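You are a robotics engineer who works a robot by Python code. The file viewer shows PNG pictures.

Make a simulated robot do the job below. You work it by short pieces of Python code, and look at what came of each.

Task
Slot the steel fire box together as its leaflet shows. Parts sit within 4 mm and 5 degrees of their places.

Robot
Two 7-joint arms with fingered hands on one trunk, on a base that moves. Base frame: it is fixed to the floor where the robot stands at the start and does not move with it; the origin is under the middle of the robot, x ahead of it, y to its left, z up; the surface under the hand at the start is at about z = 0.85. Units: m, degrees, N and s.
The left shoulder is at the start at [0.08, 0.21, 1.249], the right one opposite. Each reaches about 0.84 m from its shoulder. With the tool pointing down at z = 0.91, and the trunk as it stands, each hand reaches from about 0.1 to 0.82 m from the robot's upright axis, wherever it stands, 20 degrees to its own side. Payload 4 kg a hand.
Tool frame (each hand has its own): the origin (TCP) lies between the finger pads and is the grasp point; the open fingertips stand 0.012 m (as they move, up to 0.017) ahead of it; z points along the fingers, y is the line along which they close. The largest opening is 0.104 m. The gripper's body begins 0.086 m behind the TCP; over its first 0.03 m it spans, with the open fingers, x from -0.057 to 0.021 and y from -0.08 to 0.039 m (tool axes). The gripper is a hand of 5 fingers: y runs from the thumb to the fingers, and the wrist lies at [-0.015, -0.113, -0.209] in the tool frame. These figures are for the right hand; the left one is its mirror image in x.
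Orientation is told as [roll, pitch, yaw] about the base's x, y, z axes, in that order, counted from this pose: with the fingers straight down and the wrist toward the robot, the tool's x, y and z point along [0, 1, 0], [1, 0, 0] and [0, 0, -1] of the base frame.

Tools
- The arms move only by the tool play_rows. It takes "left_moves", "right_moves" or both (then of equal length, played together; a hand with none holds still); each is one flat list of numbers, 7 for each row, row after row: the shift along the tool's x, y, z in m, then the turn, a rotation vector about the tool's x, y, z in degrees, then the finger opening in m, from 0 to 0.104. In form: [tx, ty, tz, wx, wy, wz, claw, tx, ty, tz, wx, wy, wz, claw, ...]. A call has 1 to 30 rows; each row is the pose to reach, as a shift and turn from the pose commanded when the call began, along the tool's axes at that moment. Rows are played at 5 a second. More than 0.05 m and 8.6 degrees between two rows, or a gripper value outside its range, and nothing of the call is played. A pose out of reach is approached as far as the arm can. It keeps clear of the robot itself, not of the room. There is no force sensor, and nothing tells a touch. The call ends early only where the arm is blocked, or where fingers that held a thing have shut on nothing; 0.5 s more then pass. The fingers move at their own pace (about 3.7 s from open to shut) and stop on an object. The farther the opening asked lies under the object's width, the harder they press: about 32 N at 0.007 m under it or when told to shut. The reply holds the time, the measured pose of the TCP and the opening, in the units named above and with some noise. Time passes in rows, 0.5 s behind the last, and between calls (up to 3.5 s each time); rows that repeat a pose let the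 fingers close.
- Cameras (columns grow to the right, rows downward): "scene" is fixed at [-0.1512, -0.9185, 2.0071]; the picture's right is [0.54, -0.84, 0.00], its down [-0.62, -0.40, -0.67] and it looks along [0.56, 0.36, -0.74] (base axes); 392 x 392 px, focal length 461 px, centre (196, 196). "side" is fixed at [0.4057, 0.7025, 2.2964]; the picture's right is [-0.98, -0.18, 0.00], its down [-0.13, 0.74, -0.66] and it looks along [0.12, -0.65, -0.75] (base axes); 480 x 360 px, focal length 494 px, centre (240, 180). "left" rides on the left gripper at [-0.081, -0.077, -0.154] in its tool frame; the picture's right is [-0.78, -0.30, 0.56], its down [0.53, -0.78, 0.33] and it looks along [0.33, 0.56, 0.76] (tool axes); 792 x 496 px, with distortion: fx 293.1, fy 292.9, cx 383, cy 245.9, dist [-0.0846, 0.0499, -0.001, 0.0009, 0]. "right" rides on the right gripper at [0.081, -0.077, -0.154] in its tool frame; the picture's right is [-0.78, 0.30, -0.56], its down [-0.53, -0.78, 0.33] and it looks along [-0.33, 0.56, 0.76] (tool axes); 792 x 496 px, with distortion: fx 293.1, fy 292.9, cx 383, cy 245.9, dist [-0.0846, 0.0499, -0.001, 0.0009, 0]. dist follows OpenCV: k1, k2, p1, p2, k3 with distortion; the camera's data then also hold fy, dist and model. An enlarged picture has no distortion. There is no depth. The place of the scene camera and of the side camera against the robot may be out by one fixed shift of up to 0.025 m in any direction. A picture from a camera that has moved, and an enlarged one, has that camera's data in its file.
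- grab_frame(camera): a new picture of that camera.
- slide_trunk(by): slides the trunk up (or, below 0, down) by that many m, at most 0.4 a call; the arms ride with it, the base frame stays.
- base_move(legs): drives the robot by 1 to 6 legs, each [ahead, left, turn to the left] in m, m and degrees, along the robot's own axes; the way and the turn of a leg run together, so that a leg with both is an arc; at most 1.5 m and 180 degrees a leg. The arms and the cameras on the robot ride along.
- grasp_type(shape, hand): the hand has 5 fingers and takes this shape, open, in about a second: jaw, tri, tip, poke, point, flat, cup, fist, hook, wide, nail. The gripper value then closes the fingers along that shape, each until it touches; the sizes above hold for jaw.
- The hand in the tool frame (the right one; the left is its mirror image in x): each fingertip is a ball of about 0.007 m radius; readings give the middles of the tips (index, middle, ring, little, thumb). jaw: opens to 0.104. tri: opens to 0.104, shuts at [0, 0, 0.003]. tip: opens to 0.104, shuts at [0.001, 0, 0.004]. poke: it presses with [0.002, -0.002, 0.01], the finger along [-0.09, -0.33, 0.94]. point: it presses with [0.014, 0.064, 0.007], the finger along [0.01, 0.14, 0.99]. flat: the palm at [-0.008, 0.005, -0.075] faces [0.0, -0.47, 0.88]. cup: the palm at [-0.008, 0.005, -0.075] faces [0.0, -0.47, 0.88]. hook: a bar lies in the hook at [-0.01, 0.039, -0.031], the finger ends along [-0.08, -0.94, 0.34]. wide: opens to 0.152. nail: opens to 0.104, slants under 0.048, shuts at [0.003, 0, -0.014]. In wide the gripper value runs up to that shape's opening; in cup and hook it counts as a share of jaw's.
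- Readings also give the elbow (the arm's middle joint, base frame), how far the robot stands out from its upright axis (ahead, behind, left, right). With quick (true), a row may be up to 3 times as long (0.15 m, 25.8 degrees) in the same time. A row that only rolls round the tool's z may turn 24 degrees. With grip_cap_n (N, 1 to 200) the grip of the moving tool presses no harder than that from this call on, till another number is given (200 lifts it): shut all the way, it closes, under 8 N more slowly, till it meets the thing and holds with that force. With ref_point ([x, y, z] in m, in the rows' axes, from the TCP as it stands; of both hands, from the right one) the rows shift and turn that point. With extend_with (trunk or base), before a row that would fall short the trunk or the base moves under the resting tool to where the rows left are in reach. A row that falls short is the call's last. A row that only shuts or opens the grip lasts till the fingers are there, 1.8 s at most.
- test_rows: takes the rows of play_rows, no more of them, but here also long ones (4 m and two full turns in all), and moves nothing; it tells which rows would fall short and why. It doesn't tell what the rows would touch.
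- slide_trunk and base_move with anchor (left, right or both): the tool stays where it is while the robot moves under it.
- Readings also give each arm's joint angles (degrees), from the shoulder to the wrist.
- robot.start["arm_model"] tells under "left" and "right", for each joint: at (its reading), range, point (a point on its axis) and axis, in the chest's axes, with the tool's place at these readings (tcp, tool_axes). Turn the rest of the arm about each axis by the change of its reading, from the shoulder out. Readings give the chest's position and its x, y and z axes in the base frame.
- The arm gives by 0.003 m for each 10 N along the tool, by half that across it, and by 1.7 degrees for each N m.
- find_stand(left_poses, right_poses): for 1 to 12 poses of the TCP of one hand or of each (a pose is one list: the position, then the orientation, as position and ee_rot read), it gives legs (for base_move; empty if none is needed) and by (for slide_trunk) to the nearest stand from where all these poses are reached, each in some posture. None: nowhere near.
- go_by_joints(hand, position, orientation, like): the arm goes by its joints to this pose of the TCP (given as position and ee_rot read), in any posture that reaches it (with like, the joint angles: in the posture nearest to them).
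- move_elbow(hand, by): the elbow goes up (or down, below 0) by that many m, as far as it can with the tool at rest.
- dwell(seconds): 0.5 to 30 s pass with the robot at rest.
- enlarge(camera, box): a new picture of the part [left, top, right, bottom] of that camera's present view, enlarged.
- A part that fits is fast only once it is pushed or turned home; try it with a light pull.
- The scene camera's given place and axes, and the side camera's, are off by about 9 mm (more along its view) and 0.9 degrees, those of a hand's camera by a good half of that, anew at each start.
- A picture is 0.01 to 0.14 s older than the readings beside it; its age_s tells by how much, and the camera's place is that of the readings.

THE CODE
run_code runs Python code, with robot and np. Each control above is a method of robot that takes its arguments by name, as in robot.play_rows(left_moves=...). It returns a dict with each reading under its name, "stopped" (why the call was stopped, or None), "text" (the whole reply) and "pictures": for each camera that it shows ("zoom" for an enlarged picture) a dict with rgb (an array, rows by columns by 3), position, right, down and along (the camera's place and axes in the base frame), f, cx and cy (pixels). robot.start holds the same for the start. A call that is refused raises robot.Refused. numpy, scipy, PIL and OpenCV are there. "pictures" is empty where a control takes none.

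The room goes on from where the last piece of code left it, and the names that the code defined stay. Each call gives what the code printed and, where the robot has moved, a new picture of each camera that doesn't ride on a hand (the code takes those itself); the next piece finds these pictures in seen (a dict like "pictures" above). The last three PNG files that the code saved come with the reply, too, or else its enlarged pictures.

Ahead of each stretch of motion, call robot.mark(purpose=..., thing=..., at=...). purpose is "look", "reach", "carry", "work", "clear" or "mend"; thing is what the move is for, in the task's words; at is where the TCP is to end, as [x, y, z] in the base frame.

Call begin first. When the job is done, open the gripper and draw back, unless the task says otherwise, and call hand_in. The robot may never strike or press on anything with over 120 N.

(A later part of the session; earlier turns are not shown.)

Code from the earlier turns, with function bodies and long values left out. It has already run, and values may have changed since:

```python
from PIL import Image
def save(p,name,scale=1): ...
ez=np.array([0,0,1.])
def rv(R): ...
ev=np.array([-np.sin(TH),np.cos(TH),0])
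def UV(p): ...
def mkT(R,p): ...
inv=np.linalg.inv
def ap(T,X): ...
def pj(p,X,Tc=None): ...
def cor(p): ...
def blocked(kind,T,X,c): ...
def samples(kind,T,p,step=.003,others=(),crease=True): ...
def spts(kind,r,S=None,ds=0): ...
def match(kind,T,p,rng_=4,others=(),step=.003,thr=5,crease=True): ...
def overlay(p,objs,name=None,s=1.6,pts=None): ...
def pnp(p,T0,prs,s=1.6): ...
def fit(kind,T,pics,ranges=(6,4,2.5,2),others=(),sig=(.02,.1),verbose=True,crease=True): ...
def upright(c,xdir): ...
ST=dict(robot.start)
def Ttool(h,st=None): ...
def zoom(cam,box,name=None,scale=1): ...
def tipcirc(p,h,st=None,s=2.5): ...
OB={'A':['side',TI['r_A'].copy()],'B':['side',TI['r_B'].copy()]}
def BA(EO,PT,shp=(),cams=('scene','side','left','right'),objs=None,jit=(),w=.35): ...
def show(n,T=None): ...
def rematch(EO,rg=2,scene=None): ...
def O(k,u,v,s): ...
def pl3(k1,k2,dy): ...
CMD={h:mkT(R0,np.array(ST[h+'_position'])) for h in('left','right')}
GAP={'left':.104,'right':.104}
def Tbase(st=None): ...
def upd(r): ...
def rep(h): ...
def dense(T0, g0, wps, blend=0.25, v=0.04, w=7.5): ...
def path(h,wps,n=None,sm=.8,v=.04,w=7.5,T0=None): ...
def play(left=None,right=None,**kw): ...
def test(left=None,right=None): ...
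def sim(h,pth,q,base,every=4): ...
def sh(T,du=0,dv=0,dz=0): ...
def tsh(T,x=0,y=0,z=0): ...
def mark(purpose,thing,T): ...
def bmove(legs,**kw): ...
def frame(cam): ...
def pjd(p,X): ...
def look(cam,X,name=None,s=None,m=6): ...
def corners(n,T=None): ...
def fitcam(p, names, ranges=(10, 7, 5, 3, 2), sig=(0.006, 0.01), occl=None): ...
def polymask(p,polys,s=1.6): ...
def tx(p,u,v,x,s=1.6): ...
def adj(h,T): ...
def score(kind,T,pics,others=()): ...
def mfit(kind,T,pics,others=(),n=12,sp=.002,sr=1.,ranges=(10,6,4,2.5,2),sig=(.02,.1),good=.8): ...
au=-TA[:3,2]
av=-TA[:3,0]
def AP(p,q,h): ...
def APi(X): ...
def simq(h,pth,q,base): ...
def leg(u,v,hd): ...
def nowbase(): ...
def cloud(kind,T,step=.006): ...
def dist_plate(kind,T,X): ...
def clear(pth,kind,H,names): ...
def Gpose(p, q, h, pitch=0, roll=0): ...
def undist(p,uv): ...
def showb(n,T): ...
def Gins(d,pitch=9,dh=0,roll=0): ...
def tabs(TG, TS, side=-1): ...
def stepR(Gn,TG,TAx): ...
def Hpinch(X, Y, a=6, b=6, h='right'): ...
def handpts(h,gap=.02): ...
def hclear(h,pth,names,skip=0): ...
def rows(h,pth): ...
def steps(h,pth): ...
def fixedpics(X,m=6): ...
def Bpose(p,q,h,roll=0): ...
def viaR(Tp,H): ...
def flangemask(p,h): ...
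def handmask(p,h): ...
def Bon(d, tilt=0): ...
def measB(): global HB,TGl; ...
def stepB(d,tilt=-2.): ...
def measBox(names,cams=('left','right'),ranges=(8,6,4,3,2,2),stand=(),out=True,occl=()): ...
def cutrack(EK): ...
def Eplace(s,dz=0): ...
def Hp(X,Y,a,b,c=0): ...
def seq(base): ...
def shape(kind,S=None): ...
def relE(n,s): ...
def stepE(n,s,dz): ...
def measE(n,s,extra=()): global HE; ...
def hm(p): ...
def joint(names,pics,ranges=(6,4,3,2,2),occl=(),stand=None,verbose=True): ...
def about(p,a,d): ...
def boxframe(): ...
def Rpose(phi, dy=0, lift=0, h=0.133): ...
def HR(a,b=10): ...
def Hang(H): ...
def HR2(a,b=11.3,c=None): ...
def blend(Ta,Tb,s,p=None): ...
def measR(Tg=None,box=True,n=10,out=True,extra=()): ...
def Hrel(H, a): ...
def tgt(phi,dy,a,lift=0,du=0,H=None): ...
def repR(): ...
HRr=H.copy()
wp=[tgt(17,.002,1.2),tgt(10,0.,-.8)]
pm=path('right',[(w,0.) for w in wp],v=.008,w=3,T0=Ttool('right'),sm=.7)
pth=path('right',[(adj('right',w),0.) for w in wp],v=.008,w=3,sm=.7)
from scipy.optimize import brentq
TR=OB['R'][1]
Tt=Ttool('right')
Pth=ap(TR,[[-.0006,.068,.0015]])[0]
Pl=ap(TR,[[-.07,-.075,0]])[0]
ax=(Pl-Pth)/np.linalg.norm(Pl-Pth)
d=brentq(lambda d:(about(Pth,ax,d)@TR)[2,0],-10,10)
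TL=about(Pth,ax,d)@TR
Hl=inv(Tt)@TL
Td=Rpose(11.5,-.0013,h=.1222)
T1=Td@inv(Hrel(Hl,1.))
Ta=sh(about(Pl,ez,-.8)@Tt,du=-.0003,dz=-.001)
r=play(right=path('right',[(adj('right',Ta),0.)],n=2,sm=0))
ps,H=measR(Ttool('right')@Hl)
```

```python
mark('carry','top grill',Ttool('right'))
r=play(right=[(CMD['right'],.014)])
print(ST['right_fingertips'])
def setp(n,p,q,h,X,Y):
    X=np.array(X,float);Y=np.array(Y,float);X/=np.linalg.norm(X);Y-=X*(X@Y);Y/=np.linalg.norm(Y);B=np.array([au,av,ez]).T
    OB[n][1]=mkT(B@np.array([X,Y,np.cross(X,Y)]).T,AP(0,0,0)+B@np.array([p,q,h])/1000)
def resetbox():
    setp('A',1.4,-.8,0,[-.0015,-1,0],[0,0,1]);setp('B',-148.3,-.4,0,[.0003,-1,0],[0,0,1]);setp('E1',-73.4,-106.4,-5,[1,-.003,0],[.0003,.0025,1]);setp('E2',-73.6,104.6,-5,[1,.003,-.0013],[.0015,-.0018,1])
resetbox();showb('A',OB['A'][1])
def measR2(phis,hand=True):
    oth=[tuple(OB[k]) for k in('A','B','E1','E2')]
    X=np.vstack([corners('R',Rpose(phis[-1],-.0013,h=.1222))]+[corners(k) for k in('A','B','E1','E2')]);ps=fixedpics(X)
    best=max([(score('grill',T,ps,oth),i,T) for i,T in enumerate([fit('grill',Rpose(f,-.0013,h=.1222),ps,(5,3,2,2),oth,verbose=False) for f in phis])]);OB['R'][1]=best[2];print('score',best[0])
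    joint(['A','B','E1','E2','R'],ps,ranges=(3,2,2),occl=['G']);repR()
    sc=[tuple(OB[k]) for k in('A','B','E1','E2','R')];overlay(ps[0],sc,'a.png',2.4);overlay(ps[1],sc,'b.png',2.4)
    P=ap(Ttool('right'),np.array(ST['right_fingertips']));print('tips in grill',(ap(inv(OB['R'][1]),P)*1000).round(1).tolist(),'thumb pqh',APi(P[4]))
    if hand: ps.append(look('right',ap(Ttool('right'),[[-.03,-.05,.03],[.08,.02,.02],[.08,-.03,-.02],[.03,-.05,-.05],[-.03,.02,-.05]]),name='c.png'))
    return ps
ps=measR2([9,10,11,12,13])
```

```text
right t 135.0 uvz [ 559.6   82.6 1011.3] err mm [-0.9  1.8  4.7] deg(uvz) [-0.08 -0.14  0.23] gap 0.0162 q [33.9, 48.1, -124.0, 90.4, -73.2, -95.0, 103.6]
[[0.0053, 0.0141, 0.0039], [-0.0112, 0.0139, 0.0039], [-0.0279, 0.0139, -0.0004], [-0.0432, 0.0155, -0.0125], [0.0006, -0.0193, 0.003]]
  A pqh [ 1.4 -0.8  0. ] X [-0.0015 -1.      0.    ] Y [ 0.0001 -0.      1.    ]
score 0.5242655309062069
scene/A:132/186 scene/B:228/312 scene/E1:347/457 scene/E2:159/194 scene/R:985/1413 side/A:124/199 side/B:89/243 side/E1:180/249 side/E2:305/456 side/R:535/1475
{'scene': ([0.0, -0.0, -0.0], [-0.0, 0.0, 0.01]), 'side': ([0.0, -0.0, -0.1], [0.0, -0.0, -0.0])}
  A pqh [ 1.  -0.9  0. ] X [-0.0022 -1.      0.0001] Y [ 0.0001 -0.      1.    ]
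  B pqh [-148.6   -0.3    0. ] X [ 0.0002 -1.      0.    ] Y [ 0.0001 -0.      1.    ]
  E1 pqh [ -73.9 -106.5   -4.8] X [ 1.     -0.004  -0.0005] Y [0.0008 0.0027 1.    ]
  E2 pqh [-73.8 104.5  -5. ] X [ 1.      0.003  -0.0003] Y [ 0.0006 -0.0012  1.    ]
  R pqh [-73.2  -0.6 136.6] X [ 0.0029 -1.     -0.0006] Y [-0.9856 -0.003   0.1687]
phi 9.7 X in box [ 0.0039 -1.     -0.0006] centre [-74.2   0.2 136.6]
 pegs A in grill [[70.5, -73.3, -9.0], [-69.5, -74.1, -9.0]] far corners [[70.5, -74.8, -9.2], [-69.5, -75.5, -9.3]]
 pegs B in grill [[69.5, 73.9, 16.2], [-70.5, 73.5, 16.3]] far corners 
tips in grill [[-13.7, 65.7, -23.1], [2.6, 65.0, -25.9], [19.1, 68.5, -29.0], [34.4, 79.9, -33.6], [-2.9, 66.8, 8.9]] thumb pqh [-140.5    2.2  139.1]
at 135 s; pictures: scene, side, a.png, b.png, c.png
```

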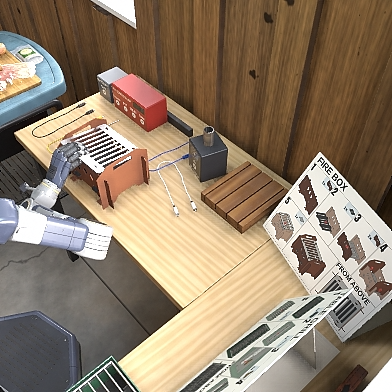

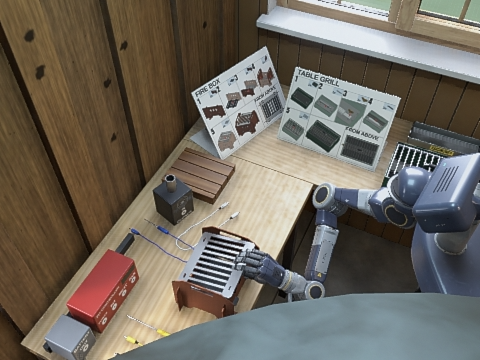

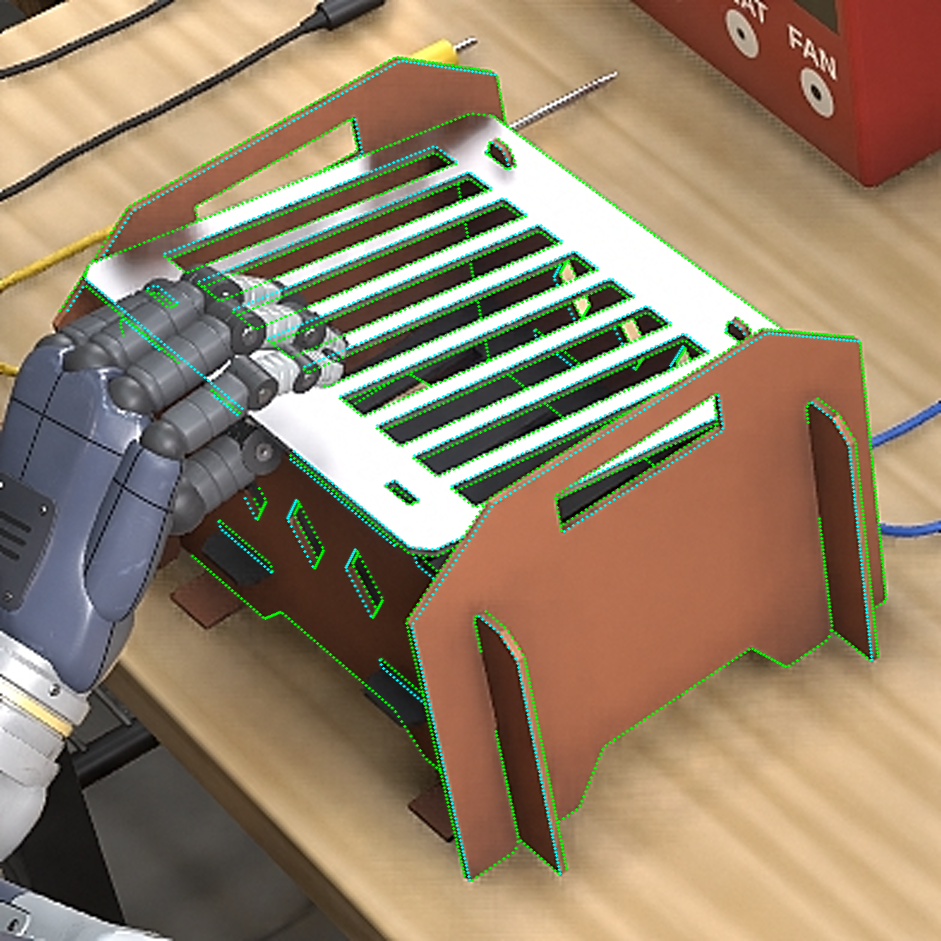

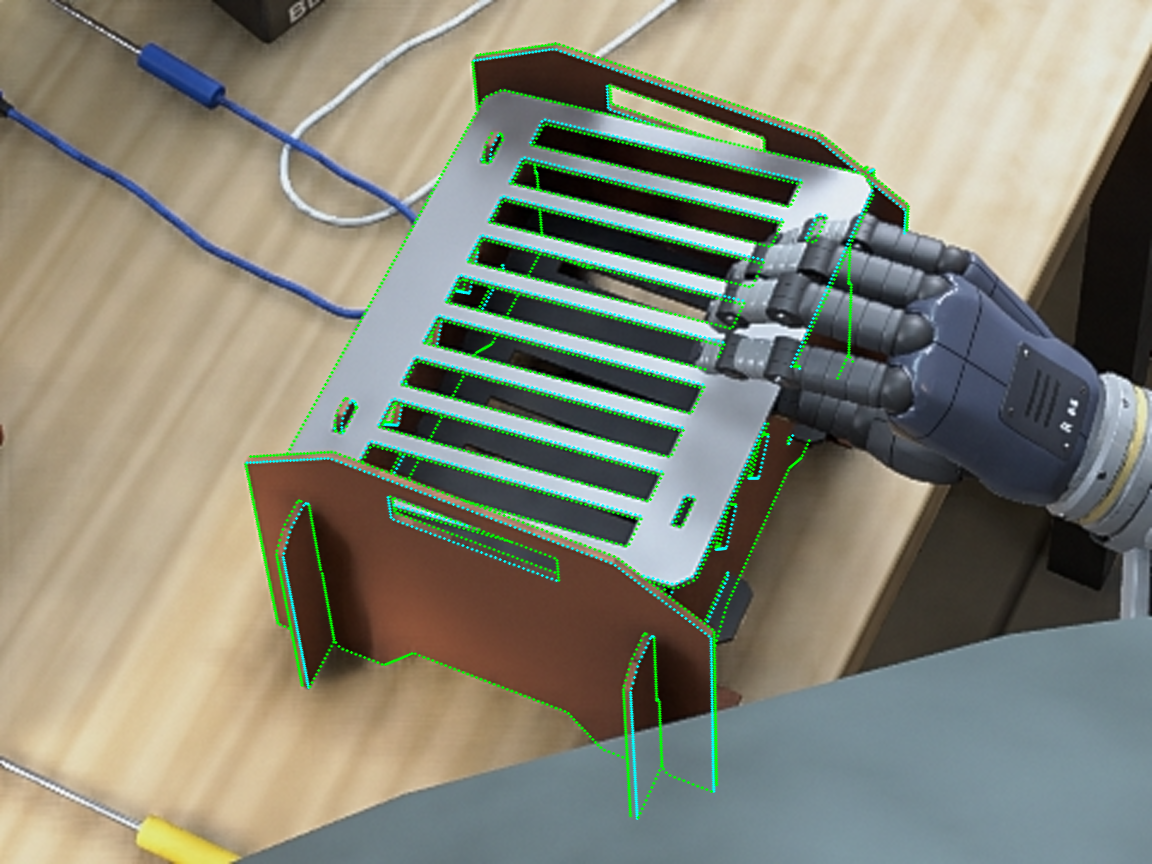

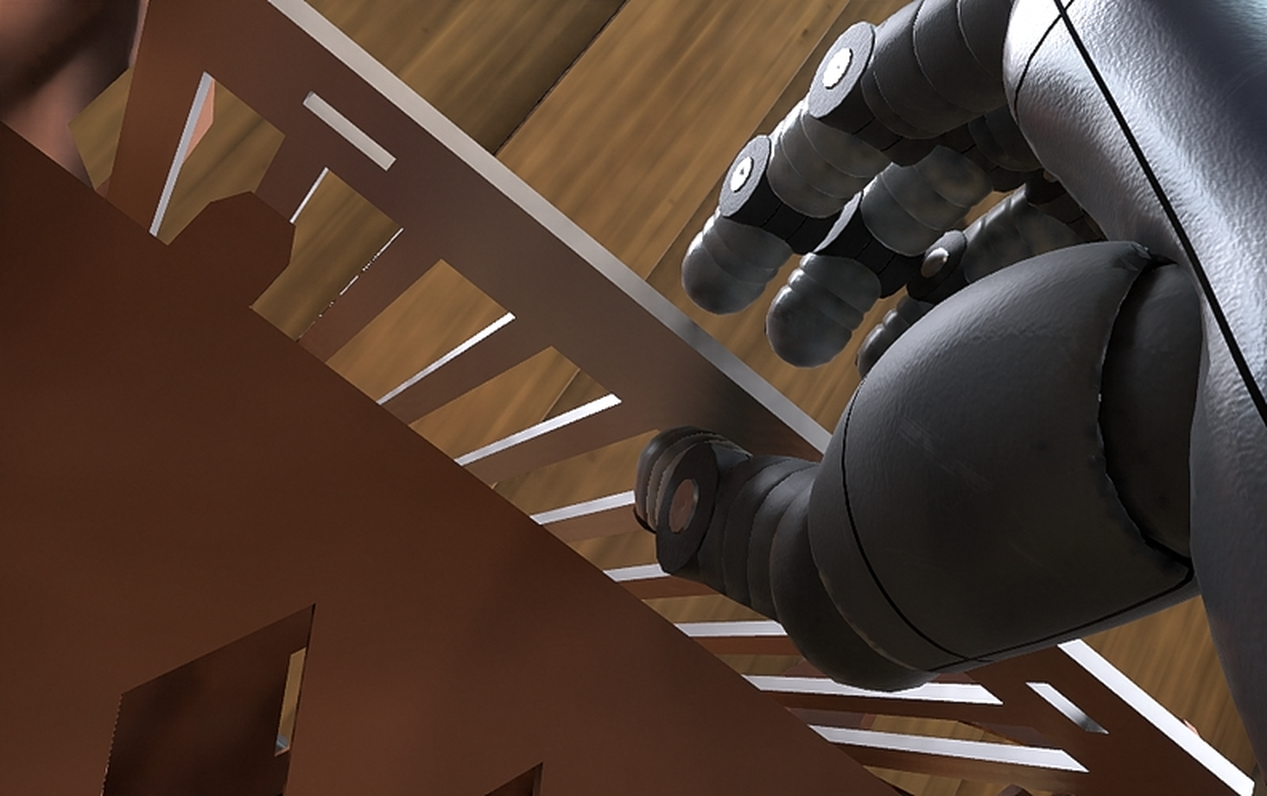

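```python
Tt=Ttool('right');Pt=ap(Tt,[ST['right_fingertips'][4]])[0];p0=APi(Pt)
def thumbto(p,h):
    T=Tt.copy();T[:3,3]+=(au*(p-p0[0])+ez*(h-p0[2]))/1000;return T
wp=[(thumbto(-152,139.5),.014),(thumbto(-159.8,137),.014),(thumbto(-159.8,131),.014,.8),(thumbto(-159.3,122),.014,.6),(thumbto(-159.3,113.5),.014,.8)]
pm=path('right',wp,v=.005,T0=Tt,sm=.5);hclear('right',[(T,.021) for T,g in pm],['B','G'])
print([APi(ap(T,[ST['right_fingertips'][4]])[0]).tolist() for T,g in pm])
pth=path('right',[(adj('right',w[0]),)+w[1:] for w in wp],v=.005,sm=.5)
r=test(right=pth)
# hand and wrist against the table's near edge
P=handpts('right',.02);X=ap(pm[-1][0],P[:,:3])
for x,rad in zip(X,P[:,3]):
    u,v,z=UV(x);print(round(u,3),round(z,3),round(1000*(np.hypot(max(.496-u,0),z-.853)-rad)),end=' | ')
```

```text
hand clear right {'B': (np.float64(1.1), 10, 4), 'G': (np.float64(67.8), 12, 4), 'table': np.float64(5.7)}
[[-141.4, 2.2, 139.1], [-145.2, 2.2, 139.3], [-150.0, 2.2, 139.4], [-154.7, 2.2, 138.6], [-158.7, 2.2, 136.8], [-159.8, 2.2, 133.6], [-159.8, 2.2, 130.1], [-159.6, 2.2, 127.1], [-159.5, 2.2, 124.2], [-159.4, 2.2, 121.0], [-159.3, 2.2, 117.3], [-159.3, 2.2, 114.2], [-159.3, 2.2, 113.5]]
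test 13 rows: every row is in reach
right fingertips at the last pose, as now bent (base frame): [[0.55, -0.057, 0.998], [0.548, -0.074, 1.001], [0.542, -0.09, 1.005], [0.529, -0.102, 1.011], [0.542, -0.068, 0.967]]
0.547 1.0 140 | 0.549 1.003 143 | 0.547 1.008 148 | 0.538 1.015 155 | 0.541 0.968 107 | 0.519 0.962 99 | 0.48 0.962 98 | 0.442 0.972 112 | 0.53 1.01 148 | 0.507 1.018 155 | 0.518 1.037 174 | 0.517 1.039 176 | 0.509 1.041 178 | 0.468 1.023 157 | 0.471 1.029 163 | 0.47 1.03 164 | 0.396 0.957 99 | 0.319 0.919 128 | 0.361 0.925 129 |
at 135 s; pictures: scene, side
```

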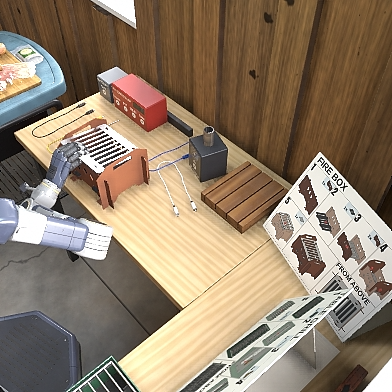

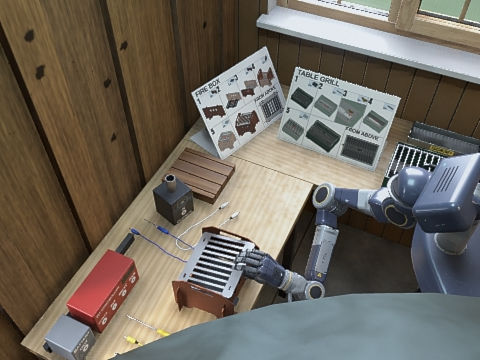

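```python
mark('carry','top grill',wp[-1][0])
r=play(right=pth);print(ST['right_fingertips'])
ps=measR2([0,1,2,3,4,5])
```

```text
right t 138.0 uvz [538.8  82.6 986.6] err mm [-2.9  2.7  5.6] deg(uvz) [-0.12 -0.04  0.43] gap 0.015 q [36.0, 42.1, -125.5, 87.2, -78.9, -94.9, 104.7]
[[0.0053, 0.0141, 0.0039], [-0.0112, 0.0139, 0.0039], [-0.0279, 0.0139, -0.0004], [-0.0432, 0.0155, -0.0125], [0.0004, -0.0163, 0.0025]]
score 0.6106017528982179
scene/A:148/209 scene/B:212/270 scene/E1:358/457 scene/E2:210/273 scene/R:1014/1308 side/A:105/184 side/B:67/188 side/E1:222/361 side/E2:323/456 side/R:663/1419
{'scene': ([0.1, -0.0, -0.0], [-0.0, 0.0, 0.0]), 'side': ([0.0, -0.0, -0.1], [-0.0, -0.0, -0.0])}
  A pqh [ 1. -1.  0.] X [-0.0024 -1.      0.0001] Y [ 0.0001 -0.      1.    ]
  B pqh [-148.6   -0.4    0. ] X [ 0.0001 -1.      0.    ] Y [ 0.0001 -0.      1.    ]
  E1 pqh [ -73.7 -106.3   -5. ] X [ 1.     -0.0041  0.0011] Y [-0.0008  0.0012  1.    ]
  E2 pqh [-73.9 104.6  -5.1] X [ 1.      0.0026 -0.001 ] Y [ 0.0013 -0.0015  1.    ]
  R pqh [-73.1  -0.3 125. ] X [-0.0022 -1.      0.0017] Y [-0.9999  0.0022  0.0165]
phi 0.9 X in box [-0.001  -1.      0.0017] centre [-74.1   0.6 125. ]
 pegs A in grill [[70.5, -74.0, -9.1], [-69.5, -74.0, -9.4]] far corners [[70.5, -75.5, -9.2], [-69.5, -75.5, -9.4]]
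 pegs B in grill [[70.3, 75.4, -6.7], [-69.7, 75.7, -6.9]] far corners 
tips in grill [[-14.0, 82.1, -19.4], [2.2, 80.8, -22.0], [18.8, 83.7, -25.6], [34.2, 94.1, -31.9], [-3.6, 88.0, 9.0]] thumb pqh [-161.3    3.5  117.4]
at 138 s; pictures: scene, side, a.png, b.png, c.png
```

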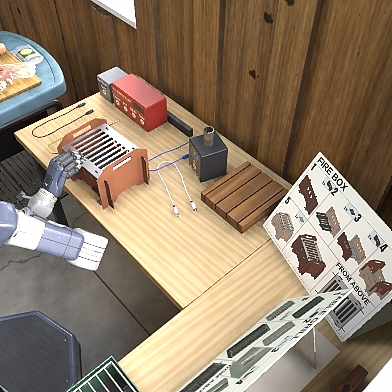

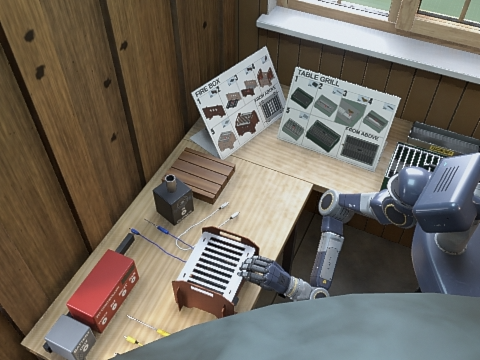

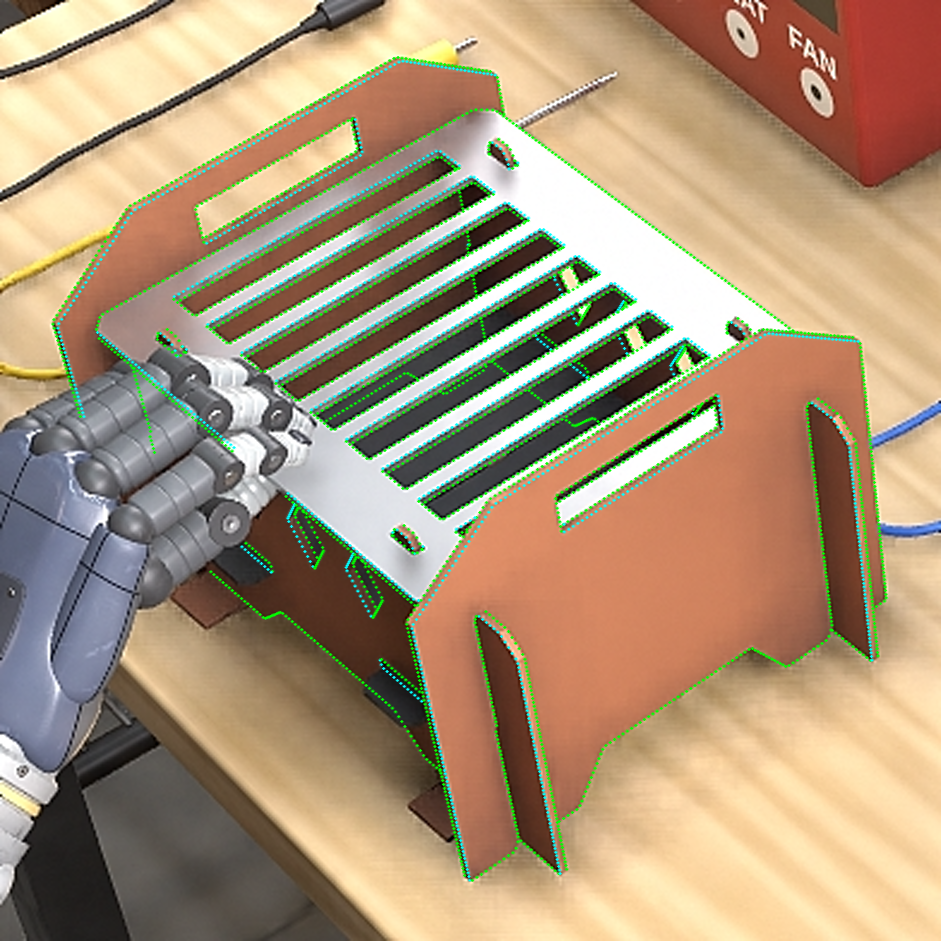

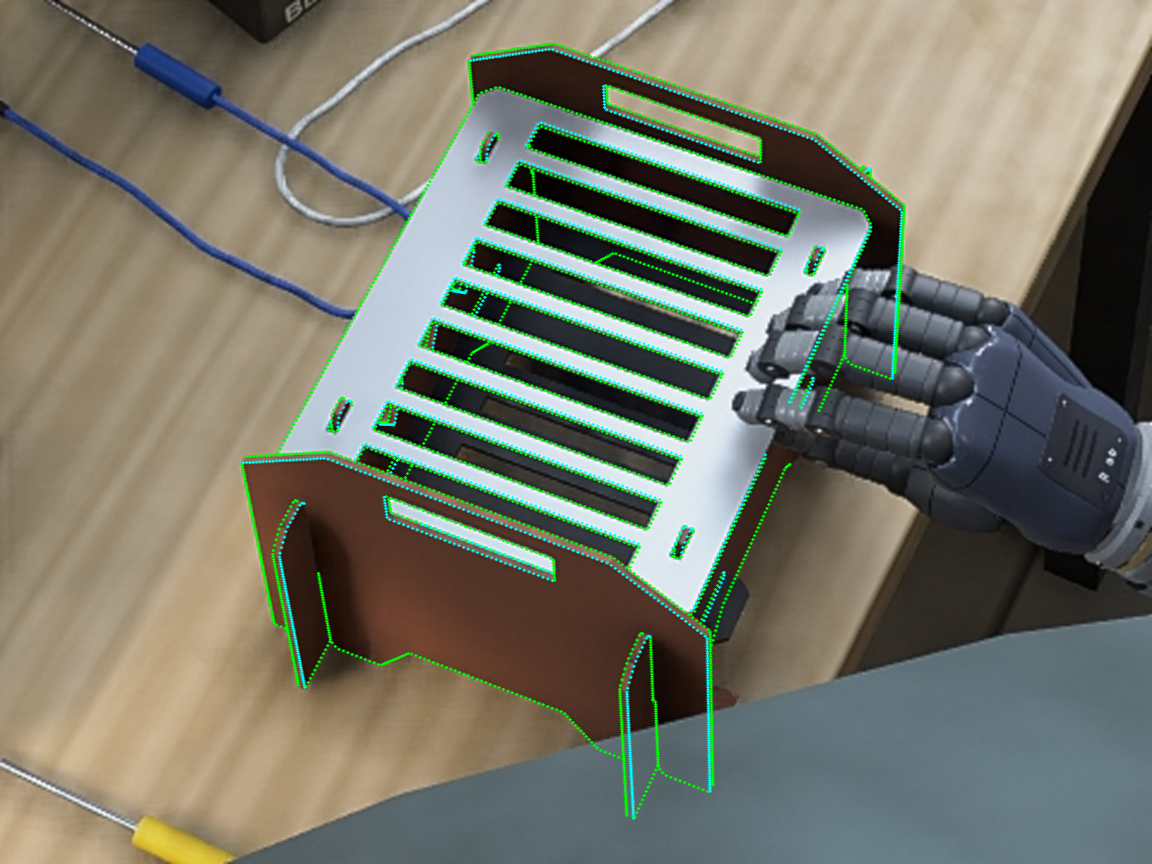

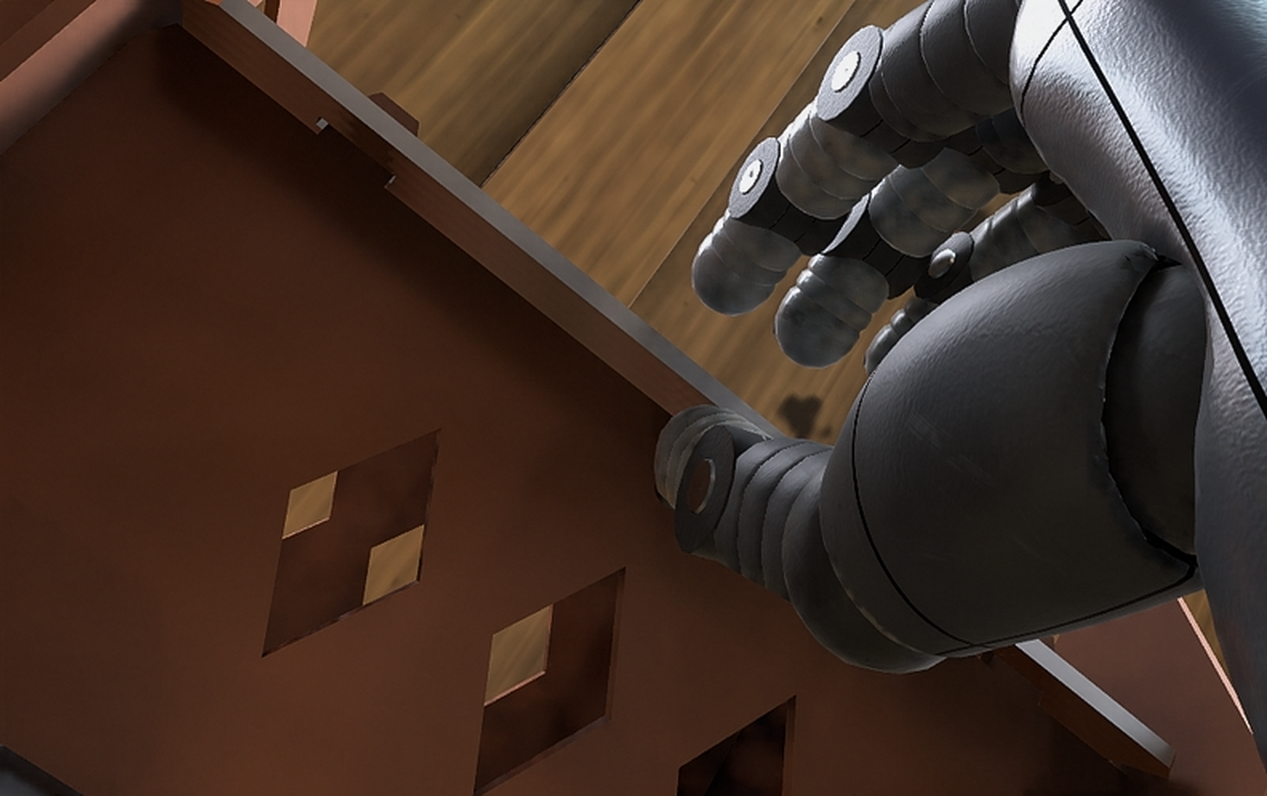

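```python
Tt=Ttool('right')
T1=sh(Tt,dz=-.003);T2=sh(Tt,du=-.012,dz=-.004);T3=sh(Tt,du=-.055,dv=-.01,dz=.008)
T4=sh(Tt,du=-.11,dv=-.10,dz=.07);T4=about(T4[:3,3],ev,18)@T4
wp=[(T1,.020,.06),(T2,.028,.3),(T3,.040,.8),(T4,.07,1)]
pm=path('right',wp,v=.025,w=5,T0=Tt,sm=.7);hclear('right',pm,['B','G','R','E1','E2'],skip=3)
pth=path('right',[(adj('right',w[0]),)+w[1:] for w in wp],v=.025,w=5,sm=.7)
pl=[(CMD['left'],g) for g in np.linspace(GAP['left'],.07,len(pth)+1)[1:]]
r=test(right=pth,left=pl);simq('right',pm,np.array(ST['right_joint angles']),nowbase())
if 'every row' in r['text']:
    mark('clear','top grill',T4)
    r=play(right=pth,left=pl)
    ps=measR2([0,1],hand=False)
    save(frame('right'),'c.png',1.5)
```

```text
hand clear right {'B': (np.float64(7.5), 3, 4), 'G': (np.float64(66.4), 3, 4), 'R': (np.float64(5.7), 3, 4), 'E1': (np.float64(68.3), 3, 3), 'E2': (np.float64(78.0), 3, 8), 'table': np.float64(3.9)}
test 14 rows: right hand would fall short: row 12, 13, 14 (row 12: joint 3, 6 at its end (1 is at the shoulder); short by 0.016 m and 2.0 degrees; another posture of the arm reaches the last pose; with extend_with the robot looks for a place from which the rows are in reach)
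left fingertips at the last pose, as now bent (base frame): [[0.489, 0.425, 0.985], [0.473, 0.431, 0.984], [0.457, 0.438, 0.983], [0.446, 0.453, 0.987], [0.477, 0.413, 1.011]]
right fingertips at the last pose, as now bent (base frame): [[0.421, -0.126, 1.066], [0.42, -0.143, 1.068], [0.415, -0.159, 1.072], [0.404, -0.172, 1.081], [0.405, -0.134, 1.041]]
    [  59.   53. -147.  132.  -75. -107.   88.] minmg 0 emax 54 elb [ 0.34 -0.34  1.08] wr [ 0.22 -0.07  1.07]
at 138 s; pictures: scene, side
```

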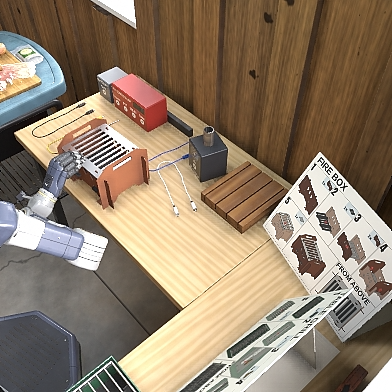

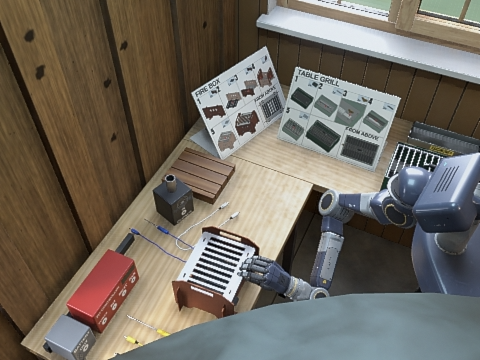

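```python
for du,dv,dz,pit,yaw in[(-.11,-.04,.07,12,18),(-.11,-.06,.06,15,25),(-.11,0,.06,10,10),(-.10,0,.03,0,15)]:
    T3=sh(Tt,du=-.055,dz=.008);T3=about(T3[:3,3],ez,yaw*.25)@T3
    T4=sh(Tt,du=du,dv=dv,dz=dz);T4=about(T4[:3,3],ez,yaw)@about(T4[:3,3],ev,pit)@T4
    wp=[(T1,.020,.06),(T2,.028,.3),(T3,.042,.8),(T4,.065,1)]
    pm=path('right',wp,v=.025,w=5,T0=Tt,sm=.7);hclear('right',pm,['B','G','R','E1','E2'],skip=3)
    pth=path('right',[(adj('right',w[0]),)+w[1:] for w in wp],v=.025,w=5,sm=.7)
    pl=[(CMD['left'],g) for g in np.linspace(GAP['left'],.065,len(pth)+1)[1:]]
    r=test(right=pth,left=pl);simq('right',pm,np.array(ST['right_joint angles']),nowbase())
    if 'every row' in r['text']:
        mark('clear','top grill',T4)
        r=play(right=pth,left=pl)
        ps=measR2([0,1],hand=False)
        save(frame('right'),'c.png',1.5);break
```

```text
hand clear right {'B': (np.float64(9.1), 3, 4), 'G': (np.float64(66.3), 3, 4), 'R': (np.float64(6.6), 3, 4), 'E1': (np.float64(68.8), 3, 3), 'E2': (np.float64(78.2), 3, 8), 'table': np.float64(3.8)}
test 12 rows: right hand would fall short: row 10, 11, 12 (row 10: joint 3 at its end (1 is at the shoulder); short by 0.012 m and 2.0 degrees; another posture of the arm reaches the last pose; with extend_with the robot looks for a place from which the rows are in reach)
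left fingertips at the last pose, as now bent (base frame): [[0.489, 0.425, 0.985], [0.473, 0.431, 0.984], [0.457, 0.438, 0.983], [0.446, 0.453, 0.987], [0.477, 0.413, 1.011]]
right fingertips at the last pose, as now bent (base frame): [[0.433, -0.065, 1.067], [0.437, -0.081, 1.069], [0.436, -0.098, 1.073], [0.429, -0.114, 1.081], [0.423, -0.077, 1.04]]
    [  63.   56. -147.  127.  -82.  -84.   99.] minmg 0 emax 43 elb [ 0.33 -0.36  1.1 ] wr [ 0.24 -0.08  1.05]
hand clear right {'B': (np.float64(9.3), 3, 4), 'G': (np.float64(66.3), 3, 4), 'R': (np.float64(6.8), 3, 4), 'E1': (np.float64(68.9), 3, 3), 'E2': (np.float64(78.2), 3, 8), 'table': np.float64(3.8)}
test 13 rows: right hand would fall short: row 10, 11, 12, 13 (row 10: joint 3 at its end (1 is at the shoulder); short by 0.02 m and 5.0 degrees; another posture of the arm reaches the last pose; with extend_with the robot looks for a place from which the rows are in reach)
left fingertips at the last pose, as now bent (base frame): [[0.489, 0.425, 0.985], [0.473, 0.431, 0.984], [0.457, 0.438, 0.983], [0.446, 0.453, 0.987], [0.477, 0.413, 1.011]]
right fingertips at the last pose, as now bent (base frame): [[0.427, -0.083, 1.056], [0.433, -0.099, 1.058], [0.435, -0.116, 1.062], [0.43, -0.133, 1.071], [0.417, -0.097, 1.031]]
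    [  79.   64. -147.  129.  -89.  -67.  111.] minmg 0 emax 78 elb [ 0.28 -0.41  1.13] wr [ 0.27 -0.12  1.06]
hand clear right {'B': (np.float64(7.5), 3, 4), 'G': (np.float64(66.4), 3, 4), 'R': (np.float64(5.7), 3, 4), 'E1': (np.float64(68.3), 3, 3), 'E2': (np.float64(78.0), 3, 8), 'table': np.float64(3.9)}
test 12 rows: every row is in reach
left fingertips at the last pose, as now bent (base frame): [[0.489, 0.425, 0.985], [0.473, 0.431, 0.984], [0.457, 0.438, 0.983], [0.446, 0.453, 0.987], [0.477, 0.413, 1.011]]
right fingertips at the last pose, as now bent (base frame): [[0.444, -0.027, 1.057], [0.446, -0.044, 1.059], [0.443, -0.061, 1.063], [0.433, -0.076, 1.071], [0.433, -0.038, 1.03]]
    [  52.   40. -142.  117.  -82.  -90.   87.] minmg 5 emax 0 elb [ 0.32 -0.29  1.03] wr [ 0.21 -0.01  1.02]
left t 141.3 uvz [354.  533.9 999.4] err mm [ 1.5 -0.8 -2. ] deg(uvz) [-0.2   0.12 -0.15] gap 0.0638 q [71.3, 74.2, -73.0, 62.5, 89.1, -102.9, 64.5]
right t 141.3 uvz [ 429.2   81.1 1045.5] err mm [-2.6  1.2  4.5] deg(uvz) [-0.12 -0.25 -0.03] gap 0.0642 q [43.2, 44.3, -139.6, 117.4, -77.9, -97.5, 87.7]
score 0.6359321713640133
scene/A:150/210 scene/B:253/313 scene/E1:361/457 scene/E2:291/355 scene/R:1062/1335 side/A:105/183 side/B:89/205 side/E1:259/361 side/E2:316/456 side/R:698/1412
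{'scene': ([0.1, -0.0, -0.1], [-0.0, 0.0, 0.0]), 'side': ([-0.0, -0.0, -0.2], [0.0, -0.0, -0.0])}
  A pqh [ 1. -1.  0.] X [-0.0024 -1.      0.0001] Y [ 0.0001 -0.      1.    ]
  B pqh [-148.6   -0.4    0. ] X [ 0.0001 -1.      0.    ] Y [ 0.0001 -0.      1.    ]
  E1 pqh [ -73.8 -106.3   -5. ] X [ 1.     -0.0039  0.001 ] Y [-0.0008  0.0013  1.    ]
  E2 pqh [-73.8 104.5  -5.1] X [ 1.      0.0027 -0.    ] Y [ 0.0003 -0.001   1.    ]
  R pqh [-73.1  -0.4 124. ] X [-0.0018 -1.      0.0016] Y [-1.      0.0018  0.0023]
phi 0.1 X in box [-0.0006 -1.      0.0016] centre [-74.1   0.5 123.9]
 pegs A in grill [[70.5, -74.1, -9.1], [-69.5, -74.2, -9.3]] far corners [[70.5, -75.6, -9.1], [-69.5, -75.7, -9.4]]
 pegs B in grill [[70.2, 75.3, -8.8], [-69.8, 75.6, -9.0]] far corners 
tips in grill [[-25.4, 183.3, -102.3], [-10.0, 177.9, -105.3], [7.1, 176.7, -108.9], [23.0, 184.1, -117.8], [-0.4, 206.4, -29.7]] thumb pqh [-279.5    0.5  154.2]
at 141 s; pictures: scene, side, a.png, b.png, c.png
```

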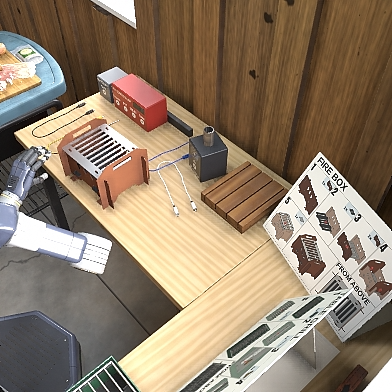

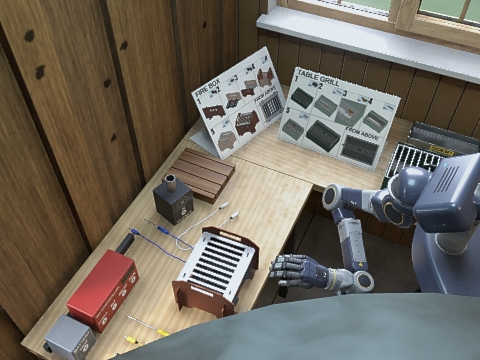

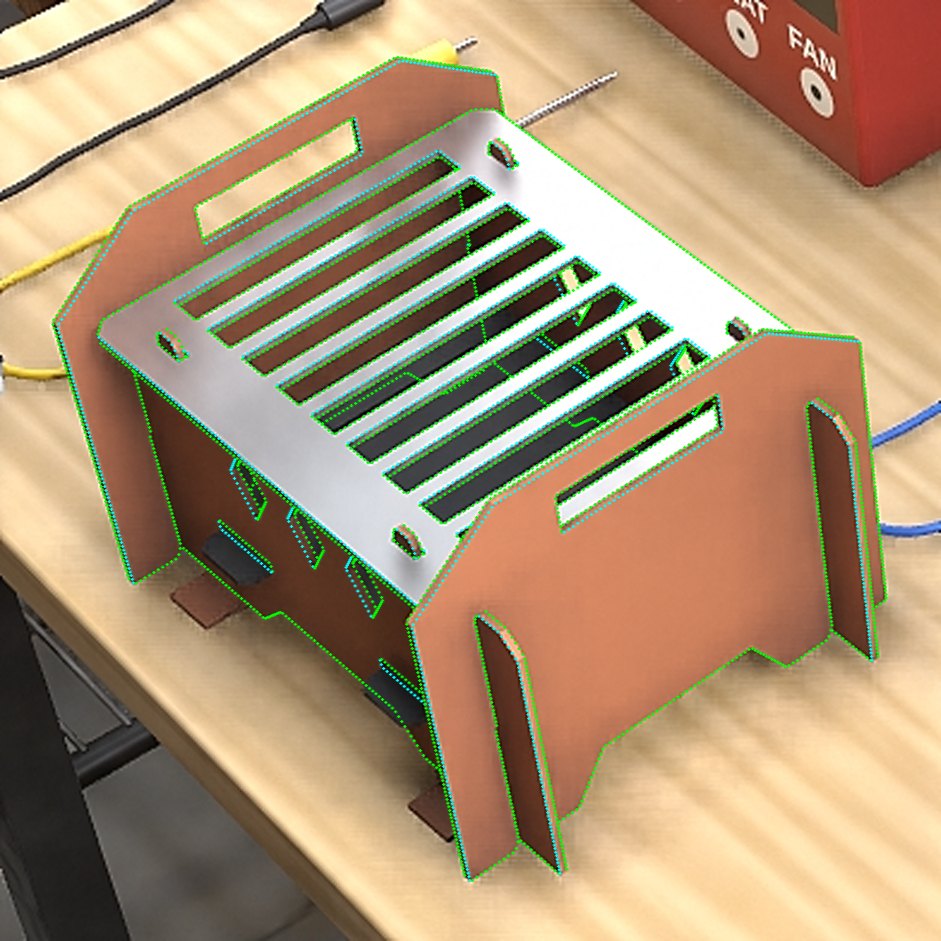

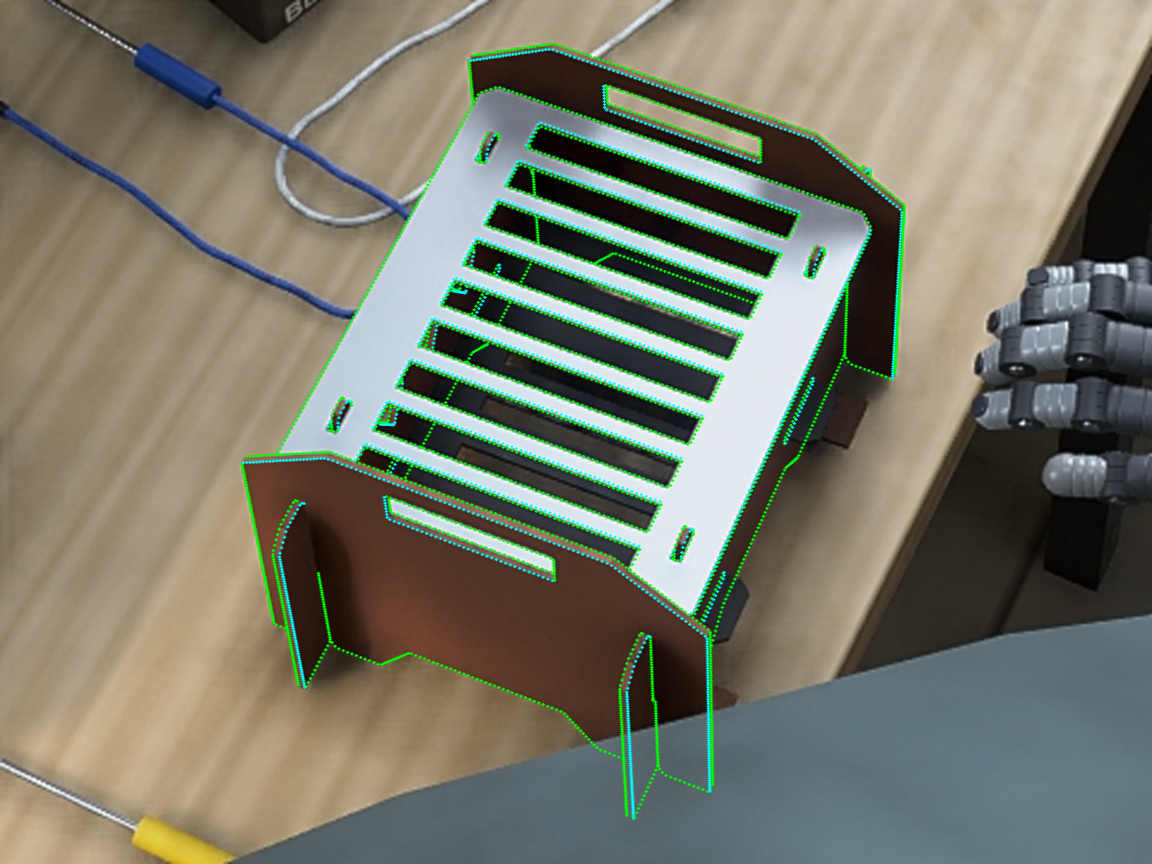

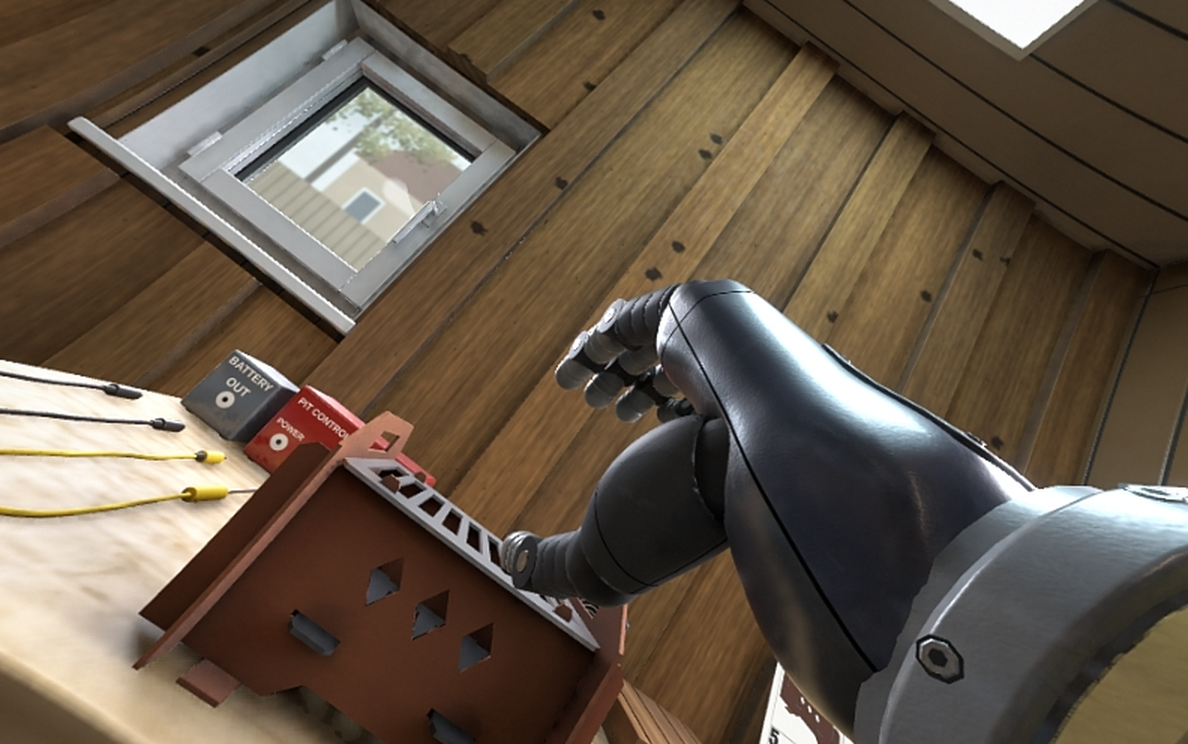

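```python
s0=robot.start['pictures'];print(list(s0))
a=frame('scene')['rgb'];b=frame('side')['rgb']
top=np.hstack([s0['scene']['rgb'],a]);bot=np.hstack([s0['side']['rgb'],b])
top=np.pad(top,((0,0),(0,bot.shape[1]-top.shape[1]),(0,0)))
im=Image.fromarray(np.vstack([top,bot]));im.resize((int(im.width*1.6),int(im.height*1.6)),Image.LANCZOS).save('a.png')
z=zoom('side',[250,40,400,160],'b.png',2.6)
X=np.vstack([corners(k) for k in('A','B','E1','E2','R')]);p=look('right',X,name='c.png')
pz=fixedpics(X)+[hm(p)];joint(['A','B','E1','E2','R','G'],pz,ranges=(4,3,2,2))
```

```text
['scene', 'right', 'left', 'side']
scene/A:147/204 scene/B:248/310 scene/E1:359/457 scene/E2:283/355 scene/R:1070/1335 scene/G:94/136 side/A:104/183 side/B:88/203 side/E1:257/361 side/E2:302/456 side/R:599/1412 side/G:187/350 right/A:15/35 right/B:246/317 right/E1:29/43 right/E2:216/326 right/R:551/827 right/G:65/104
{'right': ([-0.6, 0.0, -1.0], [-0.11, -0.01, 0.04]), 'scene': ([0.5, -0.0, 0.0], [0.01, 0.02, 0.0]), 'side': ([-0.3, -0.2, 0.1], [0.01, -0.02, 0.0])}
  A pqh [ 1.8 -1.3  0. ] X [-0.0021 -1.      0.0001] Y [0.0001 0.     1.    ]
  B pqh [-147.8   -1.     0.1] X [-0.0001 -1.      0.0003] Y [0.0001 0.0002 1.    ]
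  E1 pqh [ -73.  -106.8   -5.1] X [ 1.     -0.0031  0.0012] Y [-0.0009  0.002   1.    ]
  E2 pqh [-72.9 104.1  -5.1] X [ 1.      0.0039 -0.0004] Y [ 0.0006 -0.0007  1.    ]
  R pqh [-72.2  -0.5 123.6] X [-0.0019 -1.      0.0009] Y [-1.      0.0019  0.0014]
  G pqh [-72.3  -2.3  38.6] X [-0.0016  1.      0.0007] Y [-1.     -0.0016  0.0004]
at 141 s; pictures: a.png, b.png, c.png
```

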